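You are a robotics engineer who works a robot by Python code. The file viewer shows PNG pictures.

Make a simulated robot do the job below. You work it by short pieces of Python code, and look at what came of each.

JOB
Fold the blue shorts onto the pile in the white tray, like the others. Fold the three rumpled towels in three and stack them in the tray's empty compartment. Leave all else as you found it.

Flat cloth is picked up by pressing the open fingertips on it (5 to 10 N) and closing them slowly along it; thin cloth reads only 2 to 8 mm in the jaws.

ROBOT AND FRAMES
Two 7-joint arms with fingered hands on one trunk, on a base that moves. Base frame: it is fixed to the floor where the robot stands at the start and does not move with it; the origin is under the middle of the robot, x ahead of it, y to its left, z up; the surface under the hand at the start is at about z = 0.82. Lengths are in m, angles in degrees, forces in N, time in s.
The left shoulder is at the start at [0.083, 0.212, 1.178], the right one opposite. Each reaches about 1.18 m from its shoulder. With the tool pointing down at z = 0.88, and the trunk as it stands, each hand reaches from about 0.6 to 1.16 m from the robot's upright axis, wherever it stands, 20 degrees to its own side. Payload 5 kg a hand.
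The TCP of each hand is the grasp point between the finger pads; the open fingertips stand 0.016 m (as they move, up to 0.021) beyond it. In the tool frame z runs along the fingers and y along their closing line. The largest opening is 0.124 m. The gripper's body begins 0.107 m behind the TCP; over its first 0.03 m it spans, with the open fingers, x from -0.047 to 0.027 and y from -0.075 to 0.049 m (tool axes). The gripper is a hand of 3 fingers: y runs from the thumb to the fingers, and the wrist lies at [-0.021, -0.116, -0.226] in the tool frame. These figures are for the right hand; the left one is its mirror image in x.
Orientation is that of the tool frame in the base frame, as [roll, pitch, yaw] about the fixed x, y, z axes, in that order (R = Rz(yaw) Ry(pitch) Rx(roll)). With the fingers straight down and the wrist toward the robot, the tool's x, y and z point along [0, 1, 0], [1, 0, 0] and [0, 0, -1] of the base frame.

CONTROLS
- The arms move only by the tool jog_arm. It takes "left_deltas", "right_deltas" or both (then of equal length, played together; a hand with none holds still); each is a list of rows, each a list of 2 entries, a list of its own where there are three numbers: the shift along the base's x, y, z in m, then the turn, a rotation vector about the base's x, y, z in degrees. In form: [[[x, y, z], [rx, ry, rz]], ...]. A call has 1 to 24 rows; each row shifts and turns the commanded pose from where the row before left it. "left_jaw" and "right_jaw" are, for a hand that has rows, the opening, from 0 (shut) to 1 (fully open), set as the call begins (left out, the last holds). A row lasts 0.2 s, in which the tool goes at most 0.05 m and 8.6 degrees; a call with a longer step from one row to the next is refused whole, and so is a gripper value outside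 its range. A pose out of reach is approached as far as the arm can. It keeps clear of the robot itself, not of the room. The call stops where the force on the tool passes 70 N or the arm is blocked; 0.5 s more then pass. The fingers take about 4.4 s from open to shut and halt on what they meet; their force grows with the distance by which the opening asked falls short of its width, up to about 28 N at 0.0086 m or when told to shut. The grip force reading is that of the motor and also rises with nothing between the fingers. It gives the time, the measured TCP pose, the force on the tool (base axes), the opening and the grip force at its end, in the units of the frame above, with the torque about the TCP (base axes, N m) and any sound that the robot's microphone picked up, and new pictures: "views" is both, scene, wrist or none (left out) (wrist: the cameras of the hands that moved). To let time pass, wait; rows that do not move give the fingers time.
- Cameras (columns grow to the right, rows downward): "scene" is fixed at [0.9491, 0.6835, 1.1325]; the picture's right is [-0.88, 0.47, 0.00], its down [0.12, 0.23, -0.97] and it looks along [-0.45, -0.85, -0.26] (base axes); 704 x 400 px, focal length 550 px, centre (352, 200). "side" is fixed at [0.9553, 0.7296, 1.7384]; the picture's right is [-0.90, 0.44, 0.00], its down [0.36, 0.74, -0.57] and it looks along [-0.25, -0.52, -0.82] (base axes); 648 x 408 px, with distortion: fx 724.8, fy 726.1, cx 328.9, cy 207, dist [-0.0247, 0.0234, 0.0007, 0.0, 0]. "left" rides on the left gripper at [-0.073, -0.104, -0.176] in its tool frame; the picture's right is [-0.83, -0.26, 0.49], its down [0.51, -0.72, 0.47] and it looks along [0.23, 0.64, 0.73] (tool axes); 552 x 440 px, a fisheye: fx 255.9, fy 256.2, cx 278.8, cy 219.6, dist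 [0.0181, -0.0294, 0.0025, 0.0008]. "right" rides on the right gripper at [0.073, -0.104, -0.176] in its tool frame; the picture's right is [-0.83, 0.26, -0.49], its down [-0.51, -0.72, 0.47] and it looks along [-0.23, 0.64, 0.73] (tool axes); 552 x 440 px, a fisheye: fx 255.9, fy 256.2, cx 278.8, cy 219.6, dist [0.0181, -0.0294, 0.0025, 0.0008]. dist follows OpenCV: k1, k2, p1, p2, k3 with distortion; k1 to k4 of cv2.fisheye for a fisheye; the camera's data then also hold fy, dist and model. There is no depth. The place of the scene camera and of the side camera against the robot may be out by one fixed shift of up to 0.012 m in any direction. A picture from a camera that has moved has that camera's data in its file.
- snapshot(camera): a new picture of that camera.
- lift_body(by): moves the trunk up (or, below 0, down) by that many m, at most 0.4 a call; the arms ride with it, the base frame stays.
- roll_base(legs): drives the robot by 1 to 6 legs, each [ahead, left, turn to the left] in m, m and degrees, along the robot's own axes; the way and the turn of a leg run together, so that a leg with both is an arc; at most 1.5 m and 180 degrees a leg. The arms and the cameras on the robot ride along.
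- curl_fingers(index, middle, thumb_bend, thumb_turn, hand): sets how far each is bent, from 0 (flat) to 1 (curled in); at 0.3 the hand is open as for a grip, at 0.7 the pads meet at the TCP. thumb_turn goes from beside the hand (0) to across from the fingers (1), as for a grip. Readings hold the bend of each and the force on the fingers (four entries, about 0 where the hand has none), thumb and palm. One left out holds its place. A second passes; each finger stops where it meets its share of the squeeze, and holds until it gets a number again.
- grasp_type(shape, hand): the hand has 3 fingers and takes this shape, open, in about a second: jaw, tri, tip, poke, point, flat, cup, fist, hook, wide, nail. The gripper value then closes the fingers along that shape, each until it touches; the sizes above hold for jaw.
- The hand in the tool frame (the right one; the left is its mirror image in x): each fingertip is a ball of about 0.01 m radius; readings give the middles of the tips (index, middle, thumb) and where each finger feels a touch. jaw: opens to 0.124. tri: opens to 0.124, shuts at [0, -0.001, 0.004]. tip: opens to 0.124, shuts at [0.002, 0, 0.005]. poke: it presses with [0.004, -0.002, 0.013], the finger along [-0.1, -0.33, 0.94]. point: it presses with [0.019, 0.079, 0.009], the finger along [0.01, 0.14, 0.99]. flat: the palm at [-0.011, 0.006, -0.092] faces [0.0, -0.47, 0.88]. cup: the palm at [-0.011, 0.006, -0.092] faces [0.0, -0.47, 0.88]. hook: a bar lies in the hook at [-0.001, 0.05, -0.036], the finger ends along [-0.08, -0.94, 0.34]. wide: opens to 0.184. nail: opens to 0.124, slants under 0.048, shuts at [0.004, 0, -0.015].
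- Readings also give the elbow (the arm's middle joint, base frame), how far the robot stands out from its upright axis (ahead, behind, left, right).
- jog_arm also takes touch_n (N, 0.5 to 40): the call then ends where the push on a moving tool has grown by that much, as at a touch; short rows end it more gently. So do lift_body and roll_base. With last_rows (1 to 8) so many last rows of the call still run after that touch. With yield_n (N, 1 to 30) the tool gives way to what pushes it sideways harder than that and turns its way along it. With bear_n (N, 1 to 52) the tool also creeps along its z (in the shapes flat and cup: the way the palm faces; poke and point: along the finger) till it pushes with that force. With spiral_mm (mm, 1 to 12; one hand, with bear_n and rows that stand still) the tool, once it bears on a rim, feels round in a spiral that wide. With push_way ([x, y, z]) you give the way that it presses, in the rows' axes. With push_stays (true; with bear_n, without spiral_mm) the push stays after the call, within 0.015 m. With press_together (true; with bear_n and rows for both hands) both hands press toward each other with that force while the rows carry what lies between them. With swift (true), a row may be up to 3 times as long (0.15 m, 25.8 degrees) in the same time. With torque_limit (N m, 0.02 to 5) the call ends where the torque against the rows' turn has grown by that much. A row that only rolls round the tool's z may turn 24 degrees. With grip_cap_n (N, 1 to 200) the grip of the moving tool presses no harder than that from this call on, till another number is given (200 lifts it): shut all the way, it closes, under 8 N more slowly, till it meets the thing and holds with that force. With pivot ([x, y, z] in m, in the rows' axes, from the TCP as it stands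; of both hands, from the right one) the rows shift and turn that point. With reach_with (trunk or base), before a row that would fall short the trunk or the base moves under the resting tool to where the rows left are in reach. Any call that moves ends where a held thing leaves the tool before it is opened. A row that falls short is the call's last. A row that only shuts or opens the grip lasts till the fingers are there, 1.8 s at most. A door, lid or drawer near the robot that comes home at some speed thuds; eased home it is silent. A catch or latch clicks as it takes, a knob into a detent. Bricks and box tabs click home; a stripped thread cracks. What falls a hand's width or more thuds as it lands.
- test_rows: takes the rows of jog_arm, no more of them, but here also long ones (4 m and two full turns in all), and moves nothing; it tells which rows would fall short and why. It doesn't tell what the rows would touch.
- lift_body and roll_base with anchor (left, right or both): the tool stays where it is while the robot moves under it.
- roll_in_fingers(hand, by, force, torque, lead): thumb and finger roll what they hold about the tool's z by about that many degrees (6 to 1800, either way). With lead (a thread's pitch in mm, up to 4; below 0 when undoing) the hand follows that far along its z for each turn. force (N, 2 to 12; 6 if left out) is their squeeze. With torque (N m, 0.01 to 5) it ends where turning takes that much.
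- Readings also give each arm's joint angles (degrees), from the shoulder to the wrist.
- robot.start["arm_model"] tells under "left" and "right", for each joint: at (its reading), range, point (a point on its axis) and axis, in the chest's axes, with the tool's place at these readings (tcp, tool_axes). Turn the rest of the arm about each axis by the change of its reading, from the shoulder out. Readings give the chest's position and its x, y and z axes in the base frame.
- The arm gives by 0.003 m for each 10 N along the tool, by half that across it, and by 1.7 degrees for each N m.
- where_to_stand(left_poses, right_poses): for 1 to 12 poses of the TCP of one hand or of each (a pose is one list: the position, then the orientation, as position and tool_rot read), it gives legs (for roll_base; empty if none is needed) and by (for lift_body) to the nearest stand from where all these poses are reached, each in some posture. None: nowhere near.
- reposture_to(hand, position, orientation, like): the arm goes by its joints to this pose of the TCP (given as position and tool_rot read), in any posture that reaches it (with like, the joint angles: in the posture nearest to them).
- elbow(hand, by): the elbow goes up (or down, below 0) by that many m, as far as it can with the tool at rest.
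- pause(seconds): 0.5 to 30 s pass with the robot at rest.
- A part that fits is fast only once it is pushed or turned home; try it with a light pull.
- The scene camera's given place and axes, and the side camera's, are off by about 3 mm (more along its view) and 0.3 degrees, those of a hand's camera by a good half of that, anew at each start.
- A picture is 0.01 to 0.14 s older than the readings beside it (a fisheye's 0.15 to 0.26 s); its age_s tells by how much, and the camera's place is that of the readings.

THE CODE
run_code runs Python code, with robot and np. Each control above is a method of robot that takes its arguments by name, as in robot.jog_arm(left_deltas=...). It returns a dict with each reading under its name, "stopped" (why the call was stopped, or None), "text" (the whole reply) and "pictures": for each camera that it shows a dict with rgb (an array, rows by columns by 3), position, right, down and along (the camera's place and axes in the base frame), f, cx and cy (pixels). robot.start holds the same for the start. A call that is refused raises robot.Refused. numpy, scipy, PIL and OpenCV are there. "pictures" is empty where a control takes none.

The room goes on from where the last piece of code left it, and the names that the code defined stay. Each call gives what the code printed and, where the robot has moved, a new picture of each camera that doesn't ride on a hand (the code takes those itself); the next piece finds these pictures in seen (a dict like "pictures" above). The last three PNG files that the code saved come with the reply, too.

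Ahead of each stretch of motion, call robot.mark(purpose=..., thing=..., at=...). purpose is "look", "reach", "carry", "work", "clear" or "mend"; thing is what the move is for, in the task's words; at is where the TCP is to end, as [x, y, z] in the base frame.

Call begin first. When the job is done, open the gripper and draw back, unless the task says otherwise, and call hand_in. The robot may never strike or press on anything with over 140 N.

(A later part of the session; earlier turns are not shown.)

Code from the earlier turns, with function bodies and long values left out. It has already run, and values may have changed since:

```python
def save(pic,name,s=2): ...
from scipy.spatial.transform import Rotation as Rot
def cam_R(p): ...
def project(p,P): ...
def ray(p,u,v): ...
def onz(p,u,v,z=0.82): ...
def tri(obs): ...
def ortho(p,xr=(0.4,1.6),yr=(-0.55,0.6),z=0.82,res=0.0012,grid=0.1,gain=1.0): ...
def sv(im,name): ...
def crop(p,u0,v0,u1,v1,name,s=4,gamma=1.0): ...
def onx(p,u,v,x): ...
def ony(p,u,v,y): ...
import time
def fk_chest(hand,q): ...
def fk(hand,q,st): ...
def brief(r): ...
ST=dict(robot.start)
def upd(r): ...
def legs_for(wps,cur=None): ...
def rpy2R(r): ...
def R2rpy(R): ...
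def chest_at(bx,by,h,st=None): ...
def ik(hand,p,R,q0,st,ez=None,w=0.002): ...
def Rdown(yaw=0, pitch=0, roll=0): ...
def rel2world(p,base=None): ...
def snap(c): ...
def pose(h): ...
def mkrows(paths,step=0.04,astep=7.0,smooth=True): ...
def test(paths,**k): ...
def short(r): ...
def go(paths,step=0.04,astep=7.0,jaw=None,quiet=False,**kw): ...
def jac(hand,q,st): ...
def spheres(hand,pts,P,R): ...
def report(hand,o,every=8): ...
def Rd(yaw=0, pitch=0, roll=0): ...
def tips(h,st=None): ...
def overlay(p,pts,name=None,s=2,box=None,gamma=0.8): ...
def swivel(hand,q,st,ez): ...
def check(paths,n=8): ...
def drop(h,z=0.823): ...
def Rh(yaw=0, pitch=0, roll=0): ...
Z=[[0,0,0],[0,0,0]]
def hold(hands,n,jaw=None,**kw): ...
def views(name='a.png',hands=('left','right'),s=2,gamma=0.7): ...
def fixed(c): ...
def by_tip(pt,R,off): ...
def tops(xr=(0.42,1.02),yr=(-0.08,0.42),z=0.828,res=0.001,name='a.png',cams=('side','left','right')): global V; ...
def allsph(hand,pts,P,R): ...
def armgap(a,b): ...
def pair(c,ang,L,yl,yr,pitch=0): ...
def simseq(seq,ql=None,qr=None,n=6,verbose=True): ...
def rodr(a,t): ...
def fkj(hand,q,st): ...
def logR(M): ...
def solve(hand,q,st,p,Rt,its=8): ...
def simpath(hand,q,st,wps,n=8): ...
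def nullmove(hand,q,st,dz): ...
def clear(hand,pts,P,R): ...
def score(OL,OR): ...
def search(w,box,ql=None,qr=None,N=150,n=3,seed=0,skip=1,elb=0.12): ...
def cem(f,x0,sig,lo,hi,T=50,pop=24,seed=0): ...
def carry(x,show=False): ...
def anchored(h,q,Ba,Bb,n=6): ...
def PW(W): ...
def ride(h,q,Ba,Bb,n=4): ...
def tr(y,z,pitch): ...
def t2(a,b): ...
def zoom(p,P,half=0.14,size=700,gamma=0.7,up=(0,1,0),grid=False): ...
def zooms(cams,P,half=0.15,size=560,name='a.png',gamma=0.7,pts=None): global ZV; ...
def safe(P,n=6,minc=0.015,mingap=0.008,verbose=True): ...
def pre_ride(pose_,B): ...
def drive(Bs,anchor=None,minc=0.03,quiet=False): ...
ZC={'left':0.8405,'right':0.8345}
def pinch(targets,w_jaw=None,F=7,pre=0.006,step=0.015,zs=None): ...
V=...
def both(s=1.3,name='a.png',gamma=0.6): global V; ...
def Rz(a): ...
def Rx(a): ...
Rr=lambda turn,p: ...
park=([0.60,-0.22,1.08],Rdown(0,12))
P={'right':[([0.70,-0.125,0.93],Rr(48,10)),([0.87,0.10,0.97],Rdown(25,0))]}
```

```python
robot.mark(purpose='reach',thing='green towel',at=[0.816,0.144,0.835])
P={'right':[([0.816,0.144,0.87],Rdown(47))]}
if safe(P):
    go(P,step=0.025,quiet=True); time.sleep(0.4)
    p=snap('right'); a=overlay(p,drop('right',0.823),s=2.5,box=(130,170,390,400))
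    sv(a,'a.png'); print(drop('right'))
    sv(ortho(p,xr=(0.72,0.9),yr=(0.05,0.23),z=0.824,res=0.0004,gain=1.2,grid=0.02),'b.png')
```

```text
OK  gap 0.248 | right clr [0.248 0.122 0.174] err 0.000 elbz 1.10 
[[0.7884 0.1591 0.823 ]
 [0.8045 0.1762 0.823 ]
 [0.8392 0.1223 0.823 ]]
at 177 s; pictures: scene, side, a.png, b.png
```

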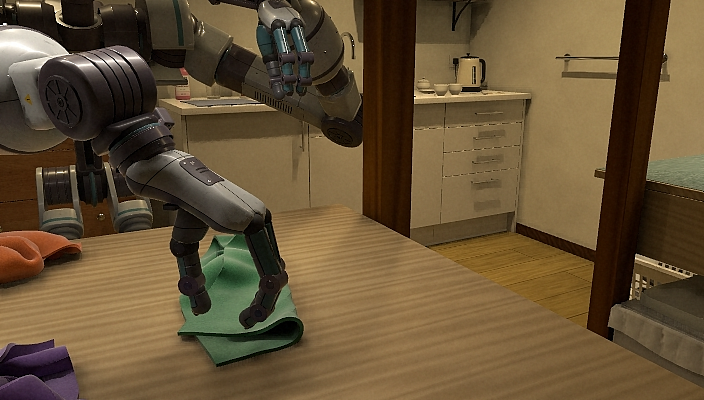

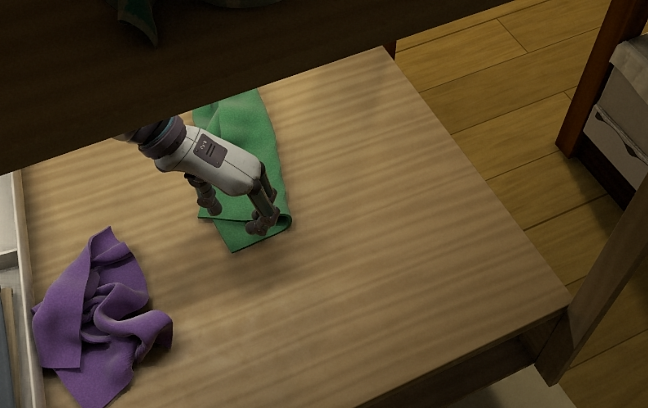

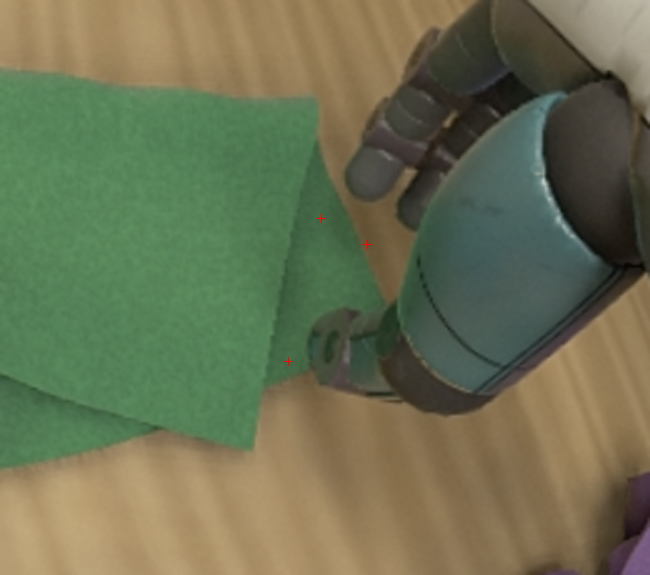

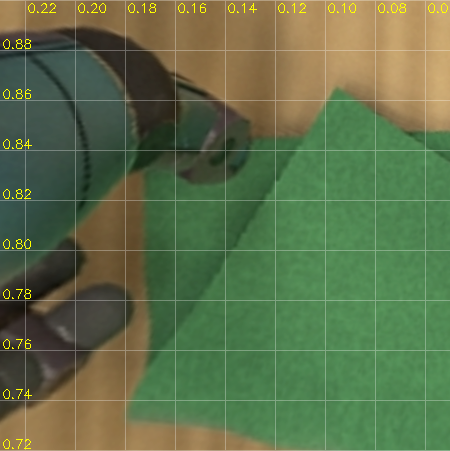

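```python
r=pinch({'right':((0.816,0.1435),49)},F=8)
a=overlay(snap('right'),[],s=2.5,box=(130,170,390,400))
P={'right':[([0.80,0.135,0.90],Rdown(49)),([0.74,0.10,1.08],Rz(0)@Rx(15)@Rdown(49))]}
robot.mark(purpose='work',thing='green towel',at=[0.74,0.10,1.08])
if safe(P):
    r=go(P,step=[0.015,0.022]); time.sleep(0.6)
    sv(np.hstack([a,overlay(snap('right'),[],s=2.5,box=(130,170,390,400))]),'b.png')
    V={h:snap(h) for h in('left','right')}
    ZA=zooms([fixed('scene'),fixed('side'),V['left']],[0.76,0.05,0.92],0.22,520,'a.png')
```

```text
pressed [('right', [0.8159, 0.1437, 0.834], [0.4, 0.1, 7.6])]
shut [('right', [0.8154, 0.1438, 0.8333], [0.6, 0.8, 7.3], 0.0, 27.7)]
OK  gap 0.164 | right clr [0.305 0.095 0.073] err 0.000 elbz 1.19 
t=186.4 stop=None
 L p[0.5997, -0.2193, 1.0796] rot[168.0, 0.1, 180.0] F[0.1, 0.4, 0.3] w0.0437 g0.1 ff[0.1, 0.0, 0.0, 0.0, 0.1, 0.0] elb[0.3, -0.56, 0.98] q[74, 52, -16, 134, 48, -101, 43]
 R p[0.7402, 0.1006, 1.0749] rot[170.1, 11.3, -132.2] F[0.3, -0.1, -0.1] w0.0000 g3.7 ff[0.0, 0.0, 0.0, 0.1, 0.1, 0.0] elb[1.17, -0.3, 1.18] q[121, 13, -76, 67, 70, -57, 3]
 base [0.8887, -0.8631, 90.8] chest [0.8854, -0.797, 1.1897]
  + right joints allow a turn about the tool's z of: [130.0, -60.0]
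at 186 s; pictures: scene, side, b.png, a.png
```

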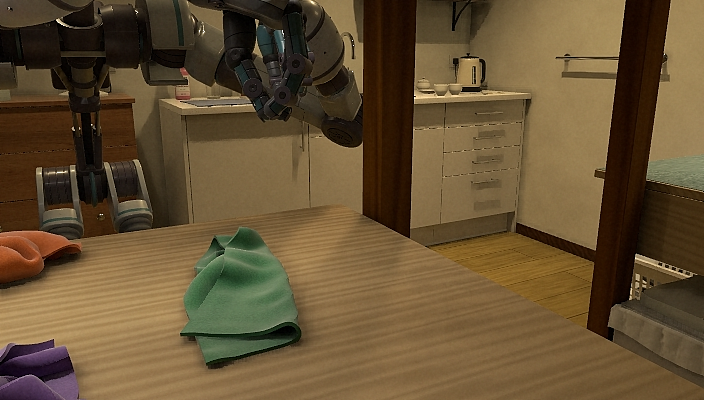

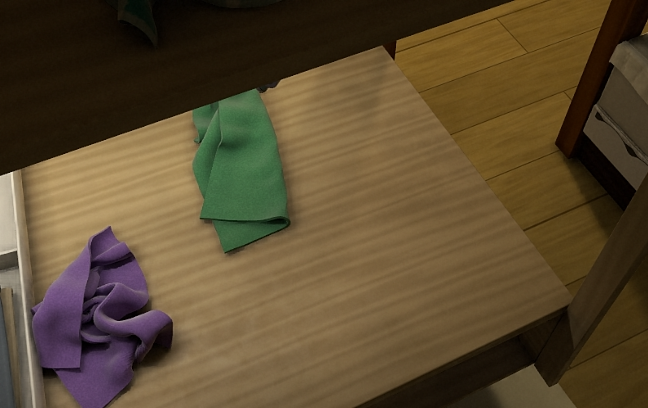

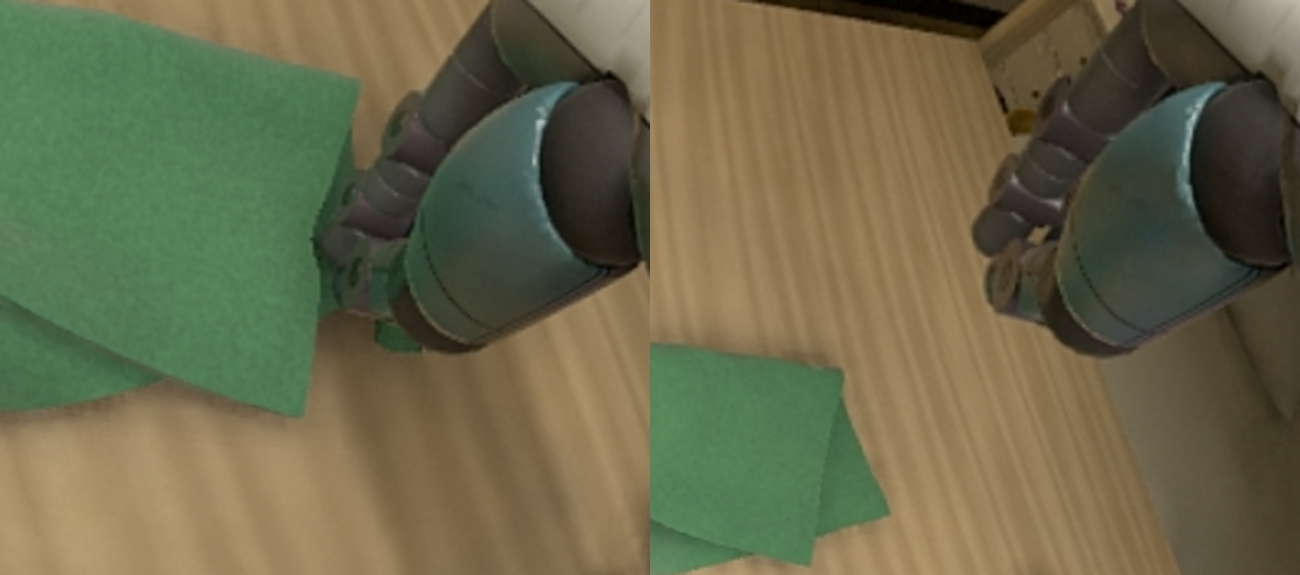

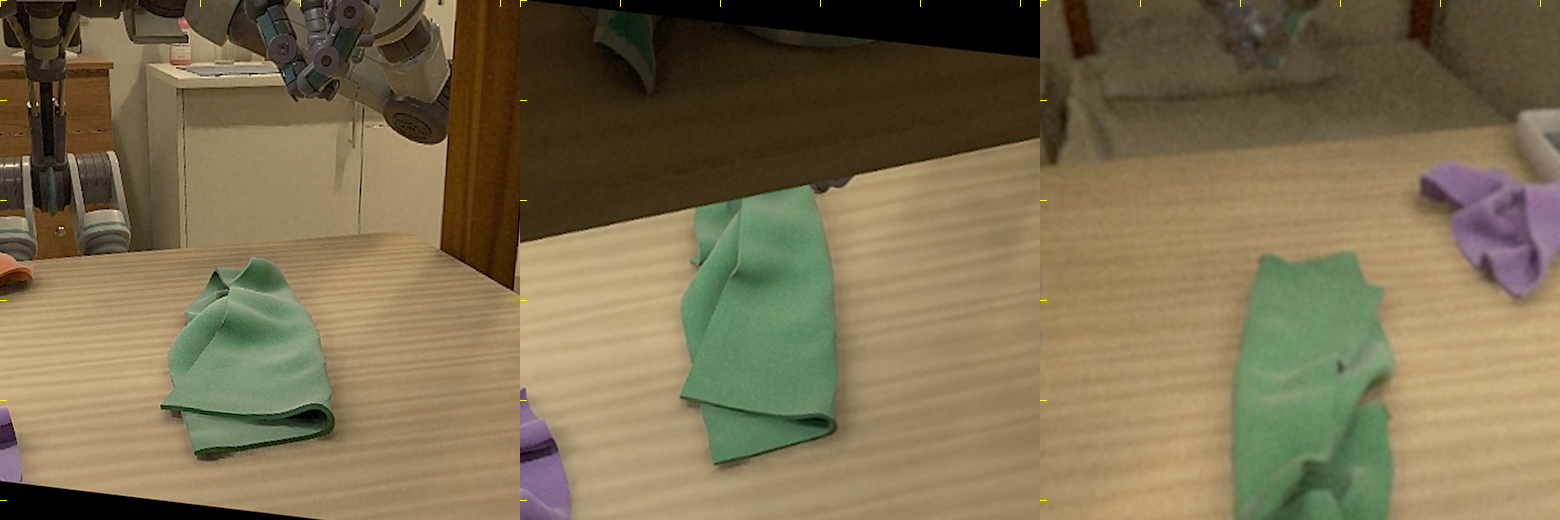

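```python
print(ST['text'])
```

```text
time: 186.4
left_position: [0.5997, -0.2193, 1.0796]
left_tool_rot: [168.0, 0.1, 180.0]
left_contact_force: [0.1, 0.4, 0.3]
left_torque: [-0.09, 0.02, -0.01]
left_gripper_width: 0.0437
left_grasp_force: 0.1
left_shape: jaw
left_bend: [0.55, 0.56, 0.56, 1.0]
left_finger forces: [0.1, 0.0, 0.0, 0.0, 0.1, 0.0]
left_fingertips: [[-0.0086, 0.0316, 0.0051], [0.0161, 0.0322, 0.0051], [-0.0001, -0.0333, 0.0042]]
left_joint angles: [74.3, 51.9, -16.3, 134.1, 47.9, -100.8, 42.9]
left_elbow: [0.3001, -0.5569, 0.981]
right_position: [0.7402, 0.1006, 1.0749]
right_tool_rot: [170.1, 11.3, -132.2]
right_contact_force: [0.3, -0.1, -0.1]
right_torque: [0.02, 0.05, 0.04]
right_gripper_width: 0.0
right_grasp_force: 3.7
right_shape: jaw
right_bend: [0.7, 0.71, 0.7, 1.0]
right_finger forces: [0.0, 0.0, 0.0, 0.1, 0.1, 0.0]
right_fingertips: [[0.0084, 0.0058, 0.0044], [-0.0137, 0.0058, 0.0053], [-0.0027, -0.0077, 0.0024]]
right_joint angles: [120.8, 13.3, -75.7, 66.6, 69.7, -56.8, 3.4]
right_elbow: [1.1659, -0.302, 1.184]
right joints allow a turn about the tool's z of: [130.0, -60.0]
trunk travel left (down, up): [-0.373, 0.19]
robot x, y, heading: [0.8887, -0.8631, 90.8]
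stands out: [1.01, 0.28, 0.68, 0.38]
chest position: [0.8854, -0.797, 1.1897]
chest axes: [[-0.0133, 0.8541, -0.5199], [-0.9999, -0.0155, 0.0001], [-0.008, 0.5199, 0.8542]]
stops so far: 1
at 186 s; pictures: none, as the robot has not moved
```

```python
sc=fixed('scene'); sd=fixed('side')
ZA=zooms([sc,sd,V['left']],[0.77,-0.02,0.84],0.13,520,'a.png',gamma=0.7)
ZB=zooms([V['right']],[0.77,0.0,0.84],0.16,620,'b.png',gamma=0.8)
```

```text
at 186 s; pictures: a.png, b.png
```

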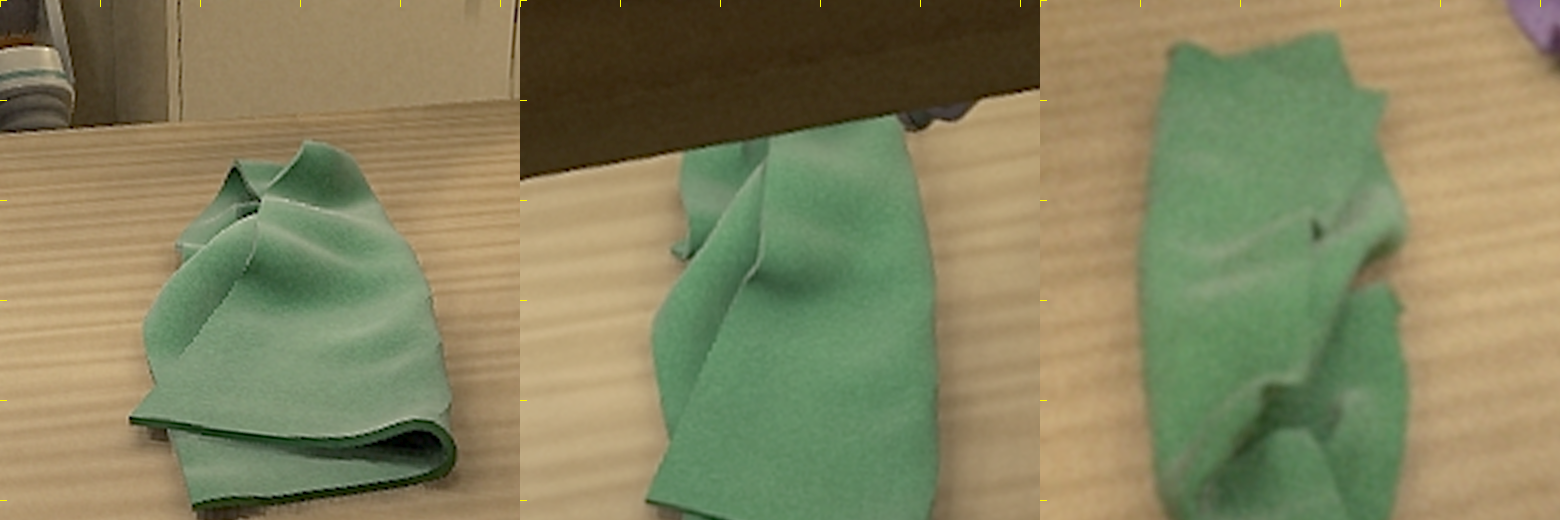

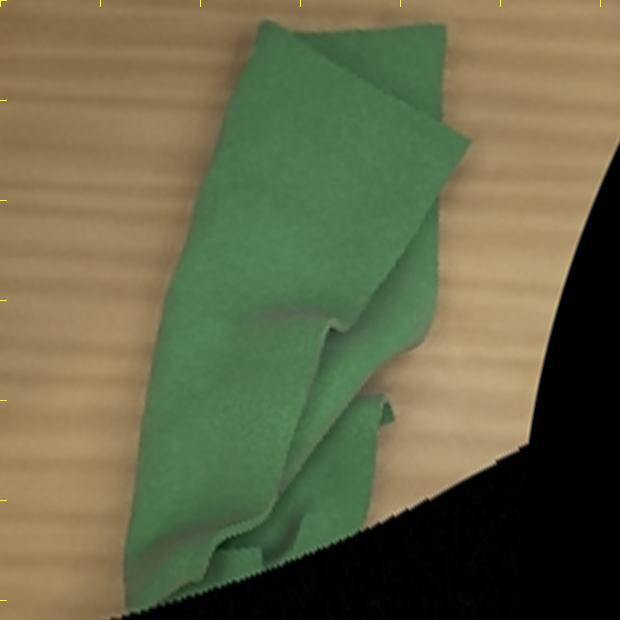

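```python
robot.mark(purpose='mend',thing='green towel',at=[0.815,0.13,0.84])
r=drive((0.96,-0.79,93))
P={'left':[([0.70,0.0,0.98],Rdown(-35,5)),([0.815,0.13,0.87],Rdown(-70))],'right':[([0.93,0.1,1.04],Rdown(35,5)),([1.03,0.08,1.0],Rdown(25))]}
if r and safe(P):
    go(P,jaw={'left':0.16,'right':0.53},step=0.03); time.sleep(0.5)
    p=snap('left'); a=overlay(p,drop('left',0.826),s=2.5,box=(170,170,430,400),gamma=0.6)
    p2=snap('right'); z2=zoom(p2,[0.81,0.13,0.83],0.09,575); b=overlay(z2,drop('left',0.826),s=1,gamma=1)
    sv(np.hstack([a,b]),'a.png'); print(drop('left'))
```

```text
left clear [0.06  0.149 0.224] err 0 end [ 0.65 -0.16  1.08]
right clear [0.255 0.224 0.077] err 0 end [0.77 0.17 1.08]
BAD gap 0.138 | left clr [-0.003  0.06   0.16 ] err 0.000 elbz 0.99 | right clr [0.04  0.189 0.081] err 0.000 elbz 1.15 
left maxerr 0.000 min clear post/table/shelf [-0.003  0.06   0.16 ]
    [ 0.7  -0.    0.98] [ 81.  40. -28. 102.  63. -83.  -2.] elb [ 0.43 -0.43  0.96] [-0.    0.07  0.16]
    [0.82 0.13 0.87] [ 94.  19. -40.  60.  74. -82. -49.] elb [ 0.58 -0.3   0.99] [0.   0.06 0.18]
right maxerr 0.000 min clear post/table/shelf [0.04  0.189 0.081]
    [0.93 0.1  1.04] [117.  33. -74.  88.  69. -64.  24.] elb [ 1.37 -0.26  1.16] [0.1  0.2  0.08]
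    [1.03 0.08 1.  ] [115.  41. -76.  94.  67. -68.  32.] elb [ 1.43 -0.3   1.15] [0.04 0.19 0.11]
[0.144 0.138]
at 188 s; pictures: scene, side
```

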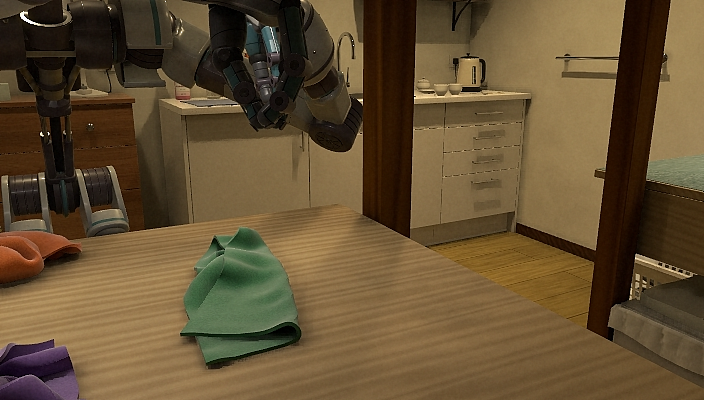

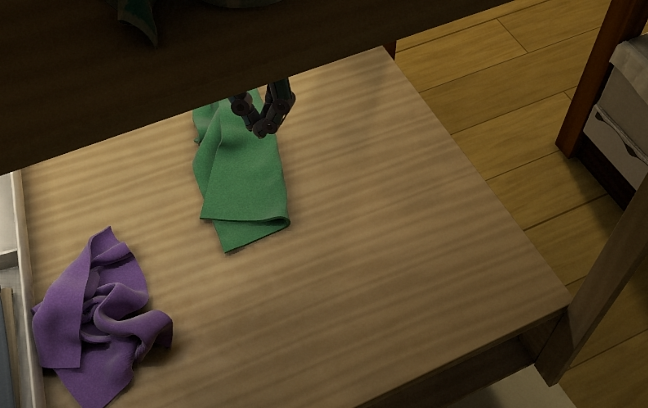

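```python
P={'left':[([0.77,0.0,0.99],Rdown(-15,5)),([0.815,0.13,0.87],Rdown(-70))],'right':[([0.98,0.1,1.04],Rdown(35,5)),([1.02,0.10,1.0],Rdown(25))]}
if safe(P):
    go(P,jaw={'left':0.16,'right':0.53},step=0.03); time.sleep(0.5)
    p=snap('left'); a=overlay(p,drop('left',0.826),s=2.5,box=(170,170,430,400),gamma=0.6)
    p2=snap('right'); z2=zoom(p2,[0.81,0.13,0.83],0.09,575); b=overlay(z2,drop('left',0.826),s=1,gamma=1)
    sv(np.hstack([a,b]),'a.png'); print(drop('left'))
```

```text
OK  gap 0.124 | left clr [0.035 0.054 0.16 ] err 0.000 elbz 1.00 | right clr [0.056 0.189 0.081] err 0.000 elbz 1.15 
t=192.1 stop=None
 L p[0.8153, 0.1299, 0.87] rot[179.9, 0.2, 109.9] F[-0.1, -0.1, 0.5] w0.0179 g0.0 ff[0.0, 0.0, 0.1, 0.0, 0.0, 0.1] elb[0.58, -0.3, 0.99] q[94, 19, -40, 60, 74, -82, -49]
 R p[1.0198, 0.1002, 1.0002] rot[179.8, -0.2, -155.0] F[0.0, 0.2, 0.1] w0.0623 g0.2 ff[0.0, 0.0, 0.0, 0.0, 0.0, 0.1] elb[1.41, -0.29, 1.15] q[115, 39, -76, 90, 68, -68, 30]
 base [0.9558, -0.7859, 93.3] chest [0.9521, -0.7223, 1.1901]
  + left joints allow a turn about the tool's z of: [40.0, -140.0]
  + right joints allow a turn about the tool's z of: [170.0, -120.0]
[[0.8364 0.1281 0.823 ]
 [0.8289 0.1516 0.823 ]
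 [0.7951 0.1226 0.823 ]]
at 192 s; pictures: scene, side, a.png
```

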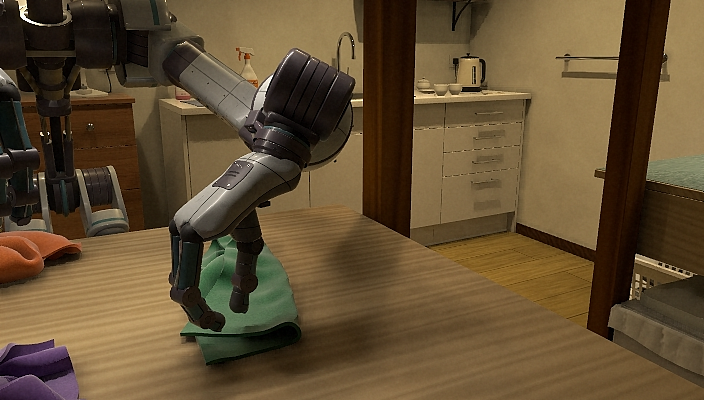

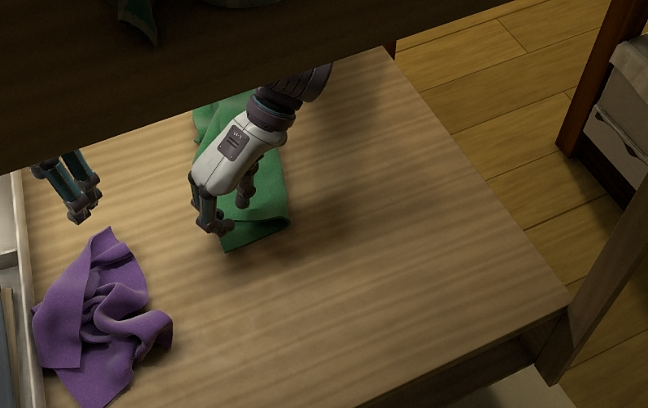

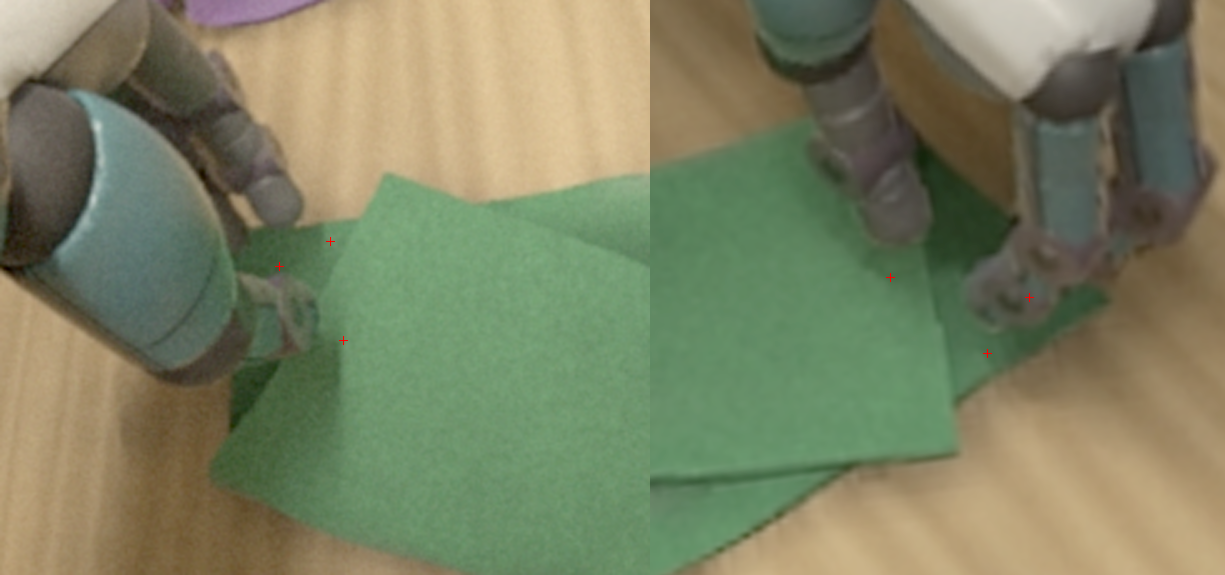

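```python
robot.mark(purpose='mend',thing='green towel',at=[0.815,0.132,0.84])
go({'left':[([0.815,0.132,0.847],Rh(-70,0))]},step=0.012,quiet=True)
r=hold(['left'],6,bear_n=5); short(r)
r=hold(['left'],18,jaw=0.95,bear_n=5); short(r)
V={h:snap(h) for h in('left','right')}
ZA=zooms([fixed('scene'),V['left'],V['right']],[0.79,0.1,0.83],0.14,520,'a.png',gamma=0.6)
```

```text
t=194.6 stop=None
 L p[0.8149, 0.1322, 0.8435] rot[-179.7, -0.3, 110.0] F[-0.4, 0.2, 4.8] w0.0213 g0.1 ff[0.0, 0.0, 0.0, 0.0, 0.1, 0.1] elb[0.59, -0.31, 0.98] q[93, 19, -40, 59, 73, -81, -50]
 R p[1.0202, 0.1004, 1.0001] rot[179.8, -0.2, -155.0] F[0.1, 0.3, 0.1] w0.0623 g0.0 ff[0.0, 0.0, 0.1, 0.0, 0.1, 0.0] elb[1.41, -0.29, 1.15] q[115, 39, -76, 90, 68, -68, 30]
 base [0.9558, -0.7858, 93.3] chest [0.9524, -0.7218, 1.1903]
  + left_mean force: [-0.46, 0.0, 2.85]
  + right_mean force: [0.11, 0.26, 0.18]
  + left joints allow a turn about the tool's z of: [40.0, -160.0]
t=199.7 stop=None
 L p[0.8137, 0.1325, 0.8406] rot[-179.1, -0.3, 110.0] F[-1.6, 0.0, 5.2] w0.1079 g0.0 ff[0.0, 0.0, 0.0, 0.1, 0.1, 0.0] elb[0.59, -0.31, 0.98] q[93, 18, -40, 58, 73, -81, -50]
 R p[1.0202, 0.1003, 1.0001] rot[179.8, -0.2, -155.0] F[0.2, 0.3, 0.2] w0.0623 g0.1 ff[0.1, 0.1, 0.0, 0.1, 0.0, 0.0] elb[1.41, -0.29, 1.15] q[115, 39, -76, 90, 68, -68, 30]
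 base [0.9558, -0.7858, 93.3] chest [0.9523, -0.722, 1.1903]
  + left_mean force: [-1.56, -0.39, 5.23]
  + right_mean force: [0.13, 0.24, 0.2]
  + left joints allow a turn about the tool's z of: [40.0, -160.0]
at 201 s; pictures: scene, side, a.png
```

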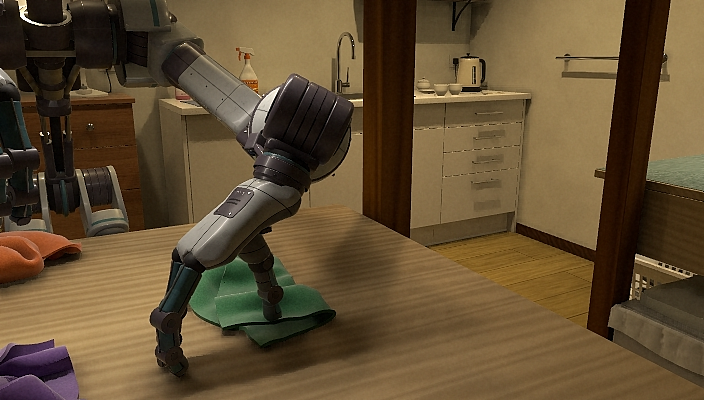

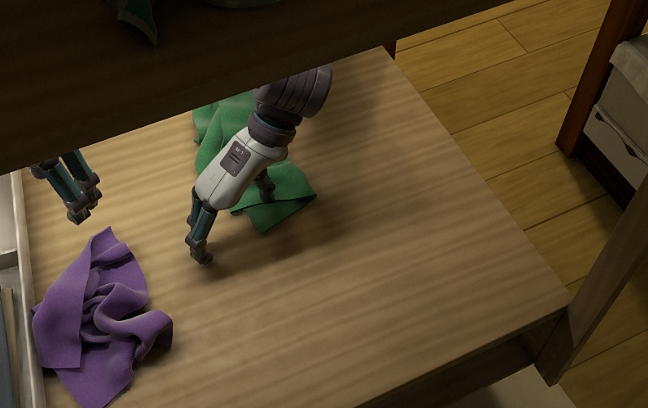

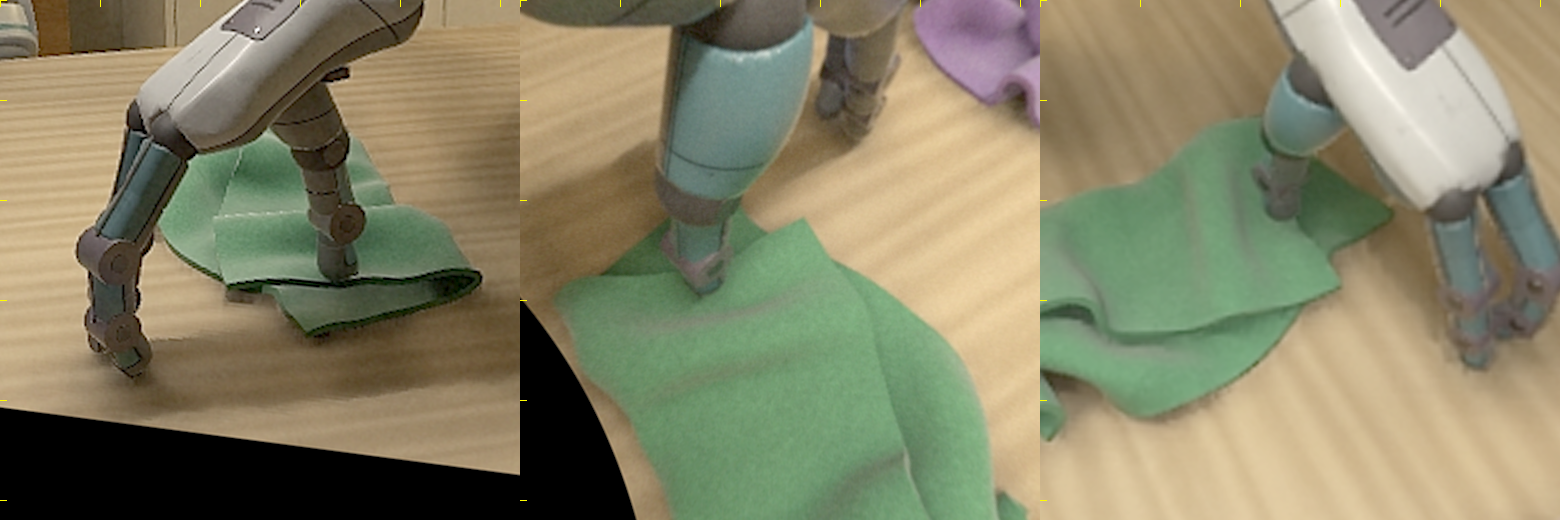

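```python
def share(h,r=None):
    r=r or ST; R=rpy2R(r[h+'_tool_rot']); F=R.T@np.array(r[h+'_contact_force']); T=R.T@np.array(r[h+'_torque'])
    # centre of pressure in the tool frame (y>0: fingers, y<0: thumb)
    zc=0.014; y=(T[0]+zc*F[1])/F[2] if abs(F[2])>1 else np.nan; x=(zc*F[0]-T[1])/F[2] if abs(F[2])>1 else np.nan
    return 'F%s T%s cop x %.3f y %.3f tips y %s'%(F.round(1),T.round(2),x,y,[t[1] for t in r[h+'_fingertips']])
print(share('left')); print(ST['left_fingertips'],ST['left_bend']); print(tips('left'))
print(ST['text'][:700])
```

```text
F[ 0.6 -1.6 -5.2] T[ 0.37 -0.01  0.04] cop x -0.004 y -0.067 tips y [0.0682, 0.0687, -0.0659]
[[-0.0084, 0.0682, 0.0053], [0.015, 0.0687, 0.0034], [-0.0005, -0.0659, 0.0012]] [0.32, 0.32, 0.38, 0.98]
[[0.8806 0.1479 0.8342]
 [0.8731 0.1701 0.8362]
 [0.7519 0.1095 0.8404]]
time: 199.7
left_position: [0.8137, 0.1325, 0.8406]
left_tool_rot: [-179.1, -0.3, 110.0]
left_contact_force: [-1.6, 0.0, 5.2]
left_mean force: [-1.56, -0.39, 5.23]
left_torque: [-0.14, 0.34, -0.04]
left_gripper_width: 0.1079
left_grasp_force: 0.0
left_shape: jaw
left_bend: [0.32, 0.32, 0.38, 0.98]
left_finger forces: [0.0, 0.0, 0.0, 0.1, 0.1, 0.0]
left_fingertips: [[-0.0084, 0.0682, 0.0053], [0.015, 0.0687, 0.0034], [-0.0005, -0.0659, 0.0012]]
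left_joint angles: [92.7, 18.5, -40.5, 58.4, 72.7, -80.8, -50.3]
left_elbow: [0.5871, -0.3059, 0.983]
right_position: [1.0202, 0.1003, 1.0001]
right_tool_rot: [179.8, -0.2, -155.0]
right_contact_force: [0.2, 0.3, 0.2]
right_mean force: [0.13, 0.24, 0.2
at 201 s; pictures: none, as the robot has not moved
```

```python
robot.mark(purpose='clear',thing='green towel',at=[0.67,0.0,0.99])
P={'left':[([0.812,0.13,0.885],Rdown(-68)),([0.76,0.0,0.99],Rdown(-15)),([0.66,-0.04,1.0],Rdown(5))]}
if safe(P):
    go(P,step=[0.02,0.035,0.035],jaw=None,quiet=True); time.sleep(0.4)
    tops(xr=(0.62,0.92),yr=(-0.18,0.22),z=0.826,res=0.0008)
```

```text
OK  gap 0.128 | left clr [0.016 0.069 0.145] err 0.000 elbz 0.98
at 205 s; pictures: scene, side, a.png
```

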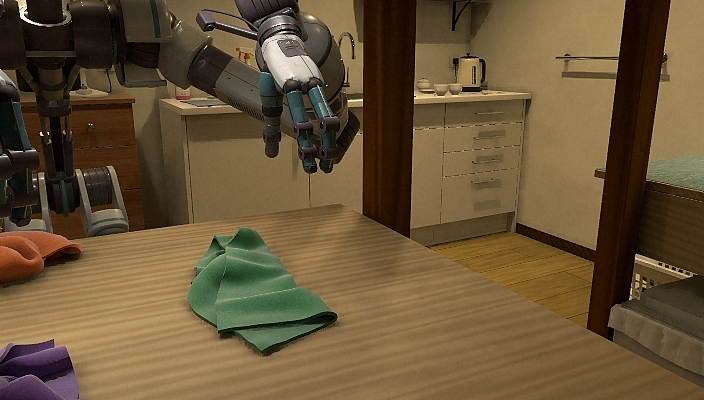

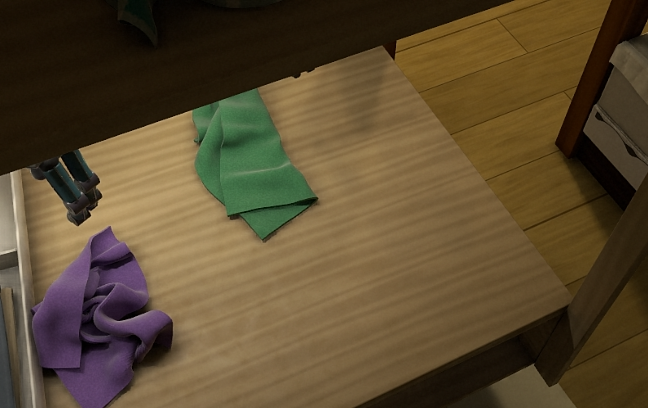

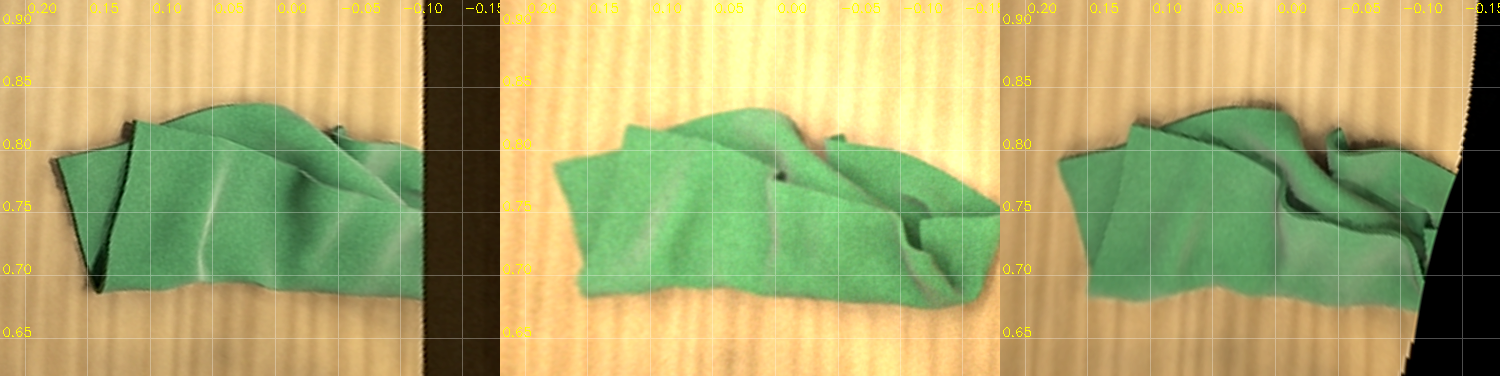

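```python
BASE={}
def wrench(h):
    R=rpy2R(ST[h+'_tool_rot']); F=R.T@(np.array(ST[h+'_contact_force'])-BASE[h][0]); T=R.T@(np.array(ST[h+'_torque'])-BASE[h][1]); zc=0.014
    return -F[2],((T[0]+zc*F[1])/F[2] if abs(F[2])>1.5 else np.nan),((zc*F[0]-T[1])/F[2] if abs(F[2])>1.5 else np.nan)
PITCH={'left':-1.0,'right':-1.0}
def pinch2(targets,F=8,pre=0.007,zs=None,maxit=4,close=True):
    hs=list(targets)
    for h in hs: BASE[h]=(np.array(ST[h+'_contact_force']),np.array(ST[h+'_torque']))
    go({h:[([t[0][0],t[0][1],(zs or ZC)[h]+pre],Rh(t[1],t[2] if len(t)>2 else PITCH[h]))] for h,t in targets.items()},step=0.015,quiet=True)
    r=hold(hs,5,bear_n=F)
    for k in range(4):
        if all(wrench(h)[0]>F*0.65 for h in hs): break
        r=hold(hs,3,bear_n=F)
    last={h:0 for h in hs}; amp={h:1.2 for h in hs}
    for it in range(maxit+1):
        w={h:wrench(h) for h in hs}; print(' level',it,{h:(np.round(w[h],3).tolist(),ST[h+'_position'][2],round(np.degrees(np.arcsin(pose(h)[1][2,1])),1)) for h in hs})
        d={}
        for h in hs:
            half=ST[h+'_fingertips'][0][1]; y=w[h][1]; s=0 if (np.isnan(y) or abs(y)<0.5*half) else np.sign(y)
            if s*last[h]<0: amp[h]*=0.5
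            d[h]=s*amp[h]; last[h]=s or last[h]
        if it==maxit or not any(d.values()): break
        rows={h+'_deltas':[[[0,0,0],(-pose(h)[1][:,0]*d[h]).round(3).tolist()],Z,Z] for h in hs}
        r=upd(robot.jog_arm(**rows,bear_n=F))
    if not close: return r
    r=hold(hs,4,jaw=0,bear_n=F)
    for k in range(3):
        if all(ST[h+'_fingertips'][0][1]<0.016 and ST[h+'_grasp_force']>15 for h in hs): break
        r=hold(hs,3,jaw=0,bear_n=F)
    print(' shut',{h:(ST[h+'_position'],np.round(wrench(h),3).tolist(),[t[1] for t in ST[h+'_fingertips']],ST[h+'_grasp_force']) for h in hs}); return r
def held(hs=('left','right')): 
    print('grip',{h:(ST[h+'_grasp_force'],[t[1] for t in ST[h+'_fingertips']]) for h in hs}); return all(ST[h+'_grasp_force']>12 for h in hs)
robot.mark(purpose='mend',thing='green towel',at=[0.763,0.142,0.835])
P={'right':[([0.85,0.13,0.94],Rdown(55)),([0.763,0.141,0.868],Rdown(73))],'left':[([0.64,-0.1,1.02],Rdown(5)),([0.63,-0.14,1.03],Rdown(5))]}
if safe(P):
    go(P,jaw={'right':0.41,'left':0.5},step=0.03,quiet=True); time.sleep(0.5)
    p=snap('right'); a=overlay(p,drop('right',0.824),s=2.5,box=(130,170,390,400))
    sv(a,'a.png'); print(drop('right'))
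```

```text
BAD gap 0.190 | right clr [0.074 0.116 0.14 ] err 0.000 elbz 1.08 | left clr [0.013 0.092 0.157] err 0.000 elbz 0.98 
right maxerr 0.000 min clear post/table/shelf [0.074 0.116 0.14 ]
    [0.85 0.13 0.94] [112.  20. -75.  69.  81. -61.  -6.] elb [ 1.27 -0.23  1.12] [0.07 0.16 0.14]
    [0.76 0.14 0.87] [109.   6. -73.  47.  91. -61. -36.] elb [ 1.15 -0.22  1.08] [0.22 0.12 0.2 ]
left maxerr 0.000 min clear post/table/shelf [0.013 0.092 0.157]
    [ 0.64 -0.1   1.02] [  79.   48.  -25.  121.   48. -103.   41.] elb [ 0.38 -0.47  0.98] [0.01 0.09 0.16]
    [ 0.63 -0.14  1.03] [  76.   51.  -22.  126.   51. -104.   43.] elb [ 0.36 -0.49  0.98] [0.02 0.12 0.17]
[0.191 0.19 ]
at 205 s; pictures: scene, side
```

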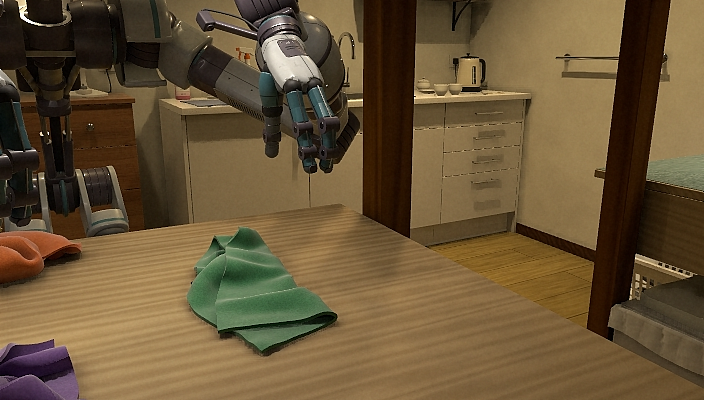

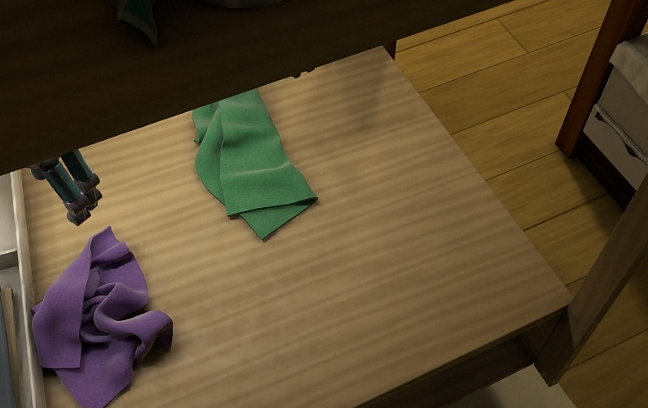

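```python
P={'right':[([0.85,0.13,0.94],Rdown(55)),([0.763,0.141,0.868],Rdown(73))]}
if safe(P):
    go(P,jaw={'right':0.41},step=0.03,quiet=True); time.sleep(0.5)
    p=snap('right'); a=overlay(p,drop('right',0.824),s=2.5,box=(130,170,390,400))
    sv(a,'a.png'); print(drop('right'))
```

```text
OK  gap 0.119 | right clr [0.074 0.116 0.14 ] err 0.000 elbz 1.08 
[[0.7265 0.1432 0.823 ]
 [0.733  0.1663 0.823 ]
 [0.7969 0.1303 0.823 ]]
at 207 s; pictures: scene, side, a.png
```

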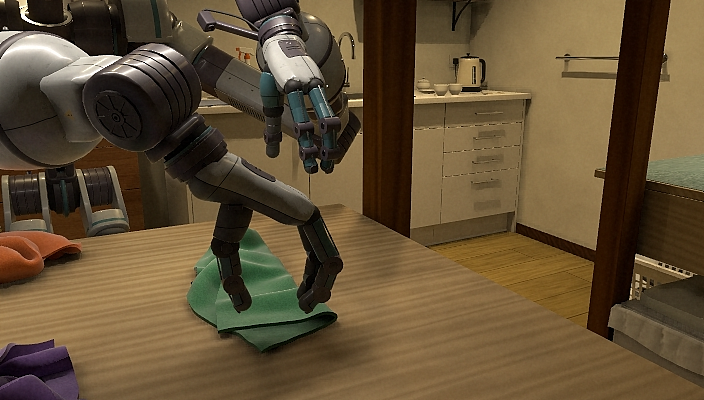

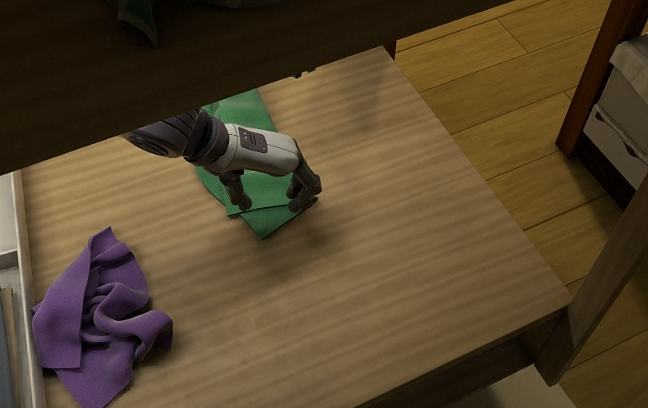

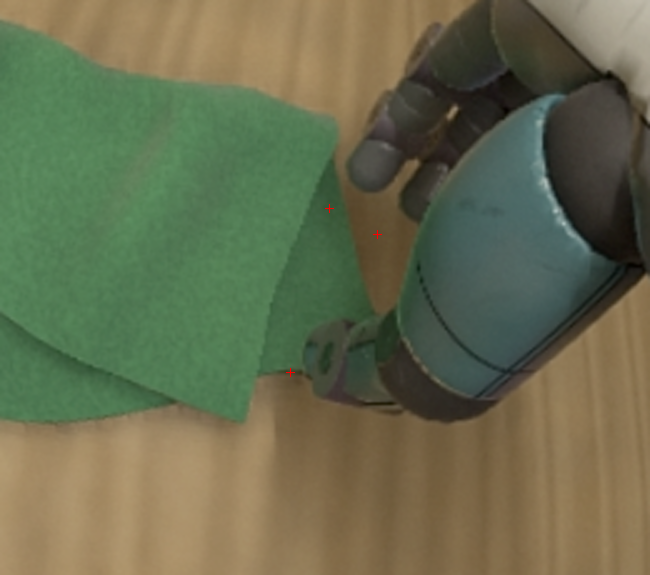

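```python
_Rh=Rh
def Rh(yaw=0,pitch=0,roll=0):
    if np.ndim(pitch): pitch,roll=pitch
    return Rdown(yaw,pitch,roll)
r=pinch2({'right':((0.758,0.139),74,(-1,-5))},F=8)
a=overlay(snap('right'),[],s=2.5,box=(130,170,390,400))
robot.mark(purpose='work',thing='green towel',at=[0.755,0.135,0.88])
r=go({'right':[([0.757,0.137,0.88],None)]},step=0.012,quiet=True); time.sleep(0.3); held(['right'])
sv(np.hstack([a,overlay(snap('right'),[],s=2.5,box=(130,170,390,400))]),'b.png')
```

```text
level 0 {'right': ([6.08, 0.055, 0.028], 0.8366, np.float64(-0.5))}
 level 1 {'right': ([5.891, 0.04, 0.023], 0.8353, np.float64(0.7))}
 level 2 {'right': ([7.753, 0.015, 0.013], 0.8353, np.float64(1.5))}
 shut {'right': ([0.7585, 0.1401, 0.8347], [7.766, 0.031, 0.011], [0.0203, -0.0036, 0.0006], 28.1)}
grip {'right': (27.3, [0.0203, -0.0036, 0.0017])}
at 219 s; pictures: scene, side, b.png
```

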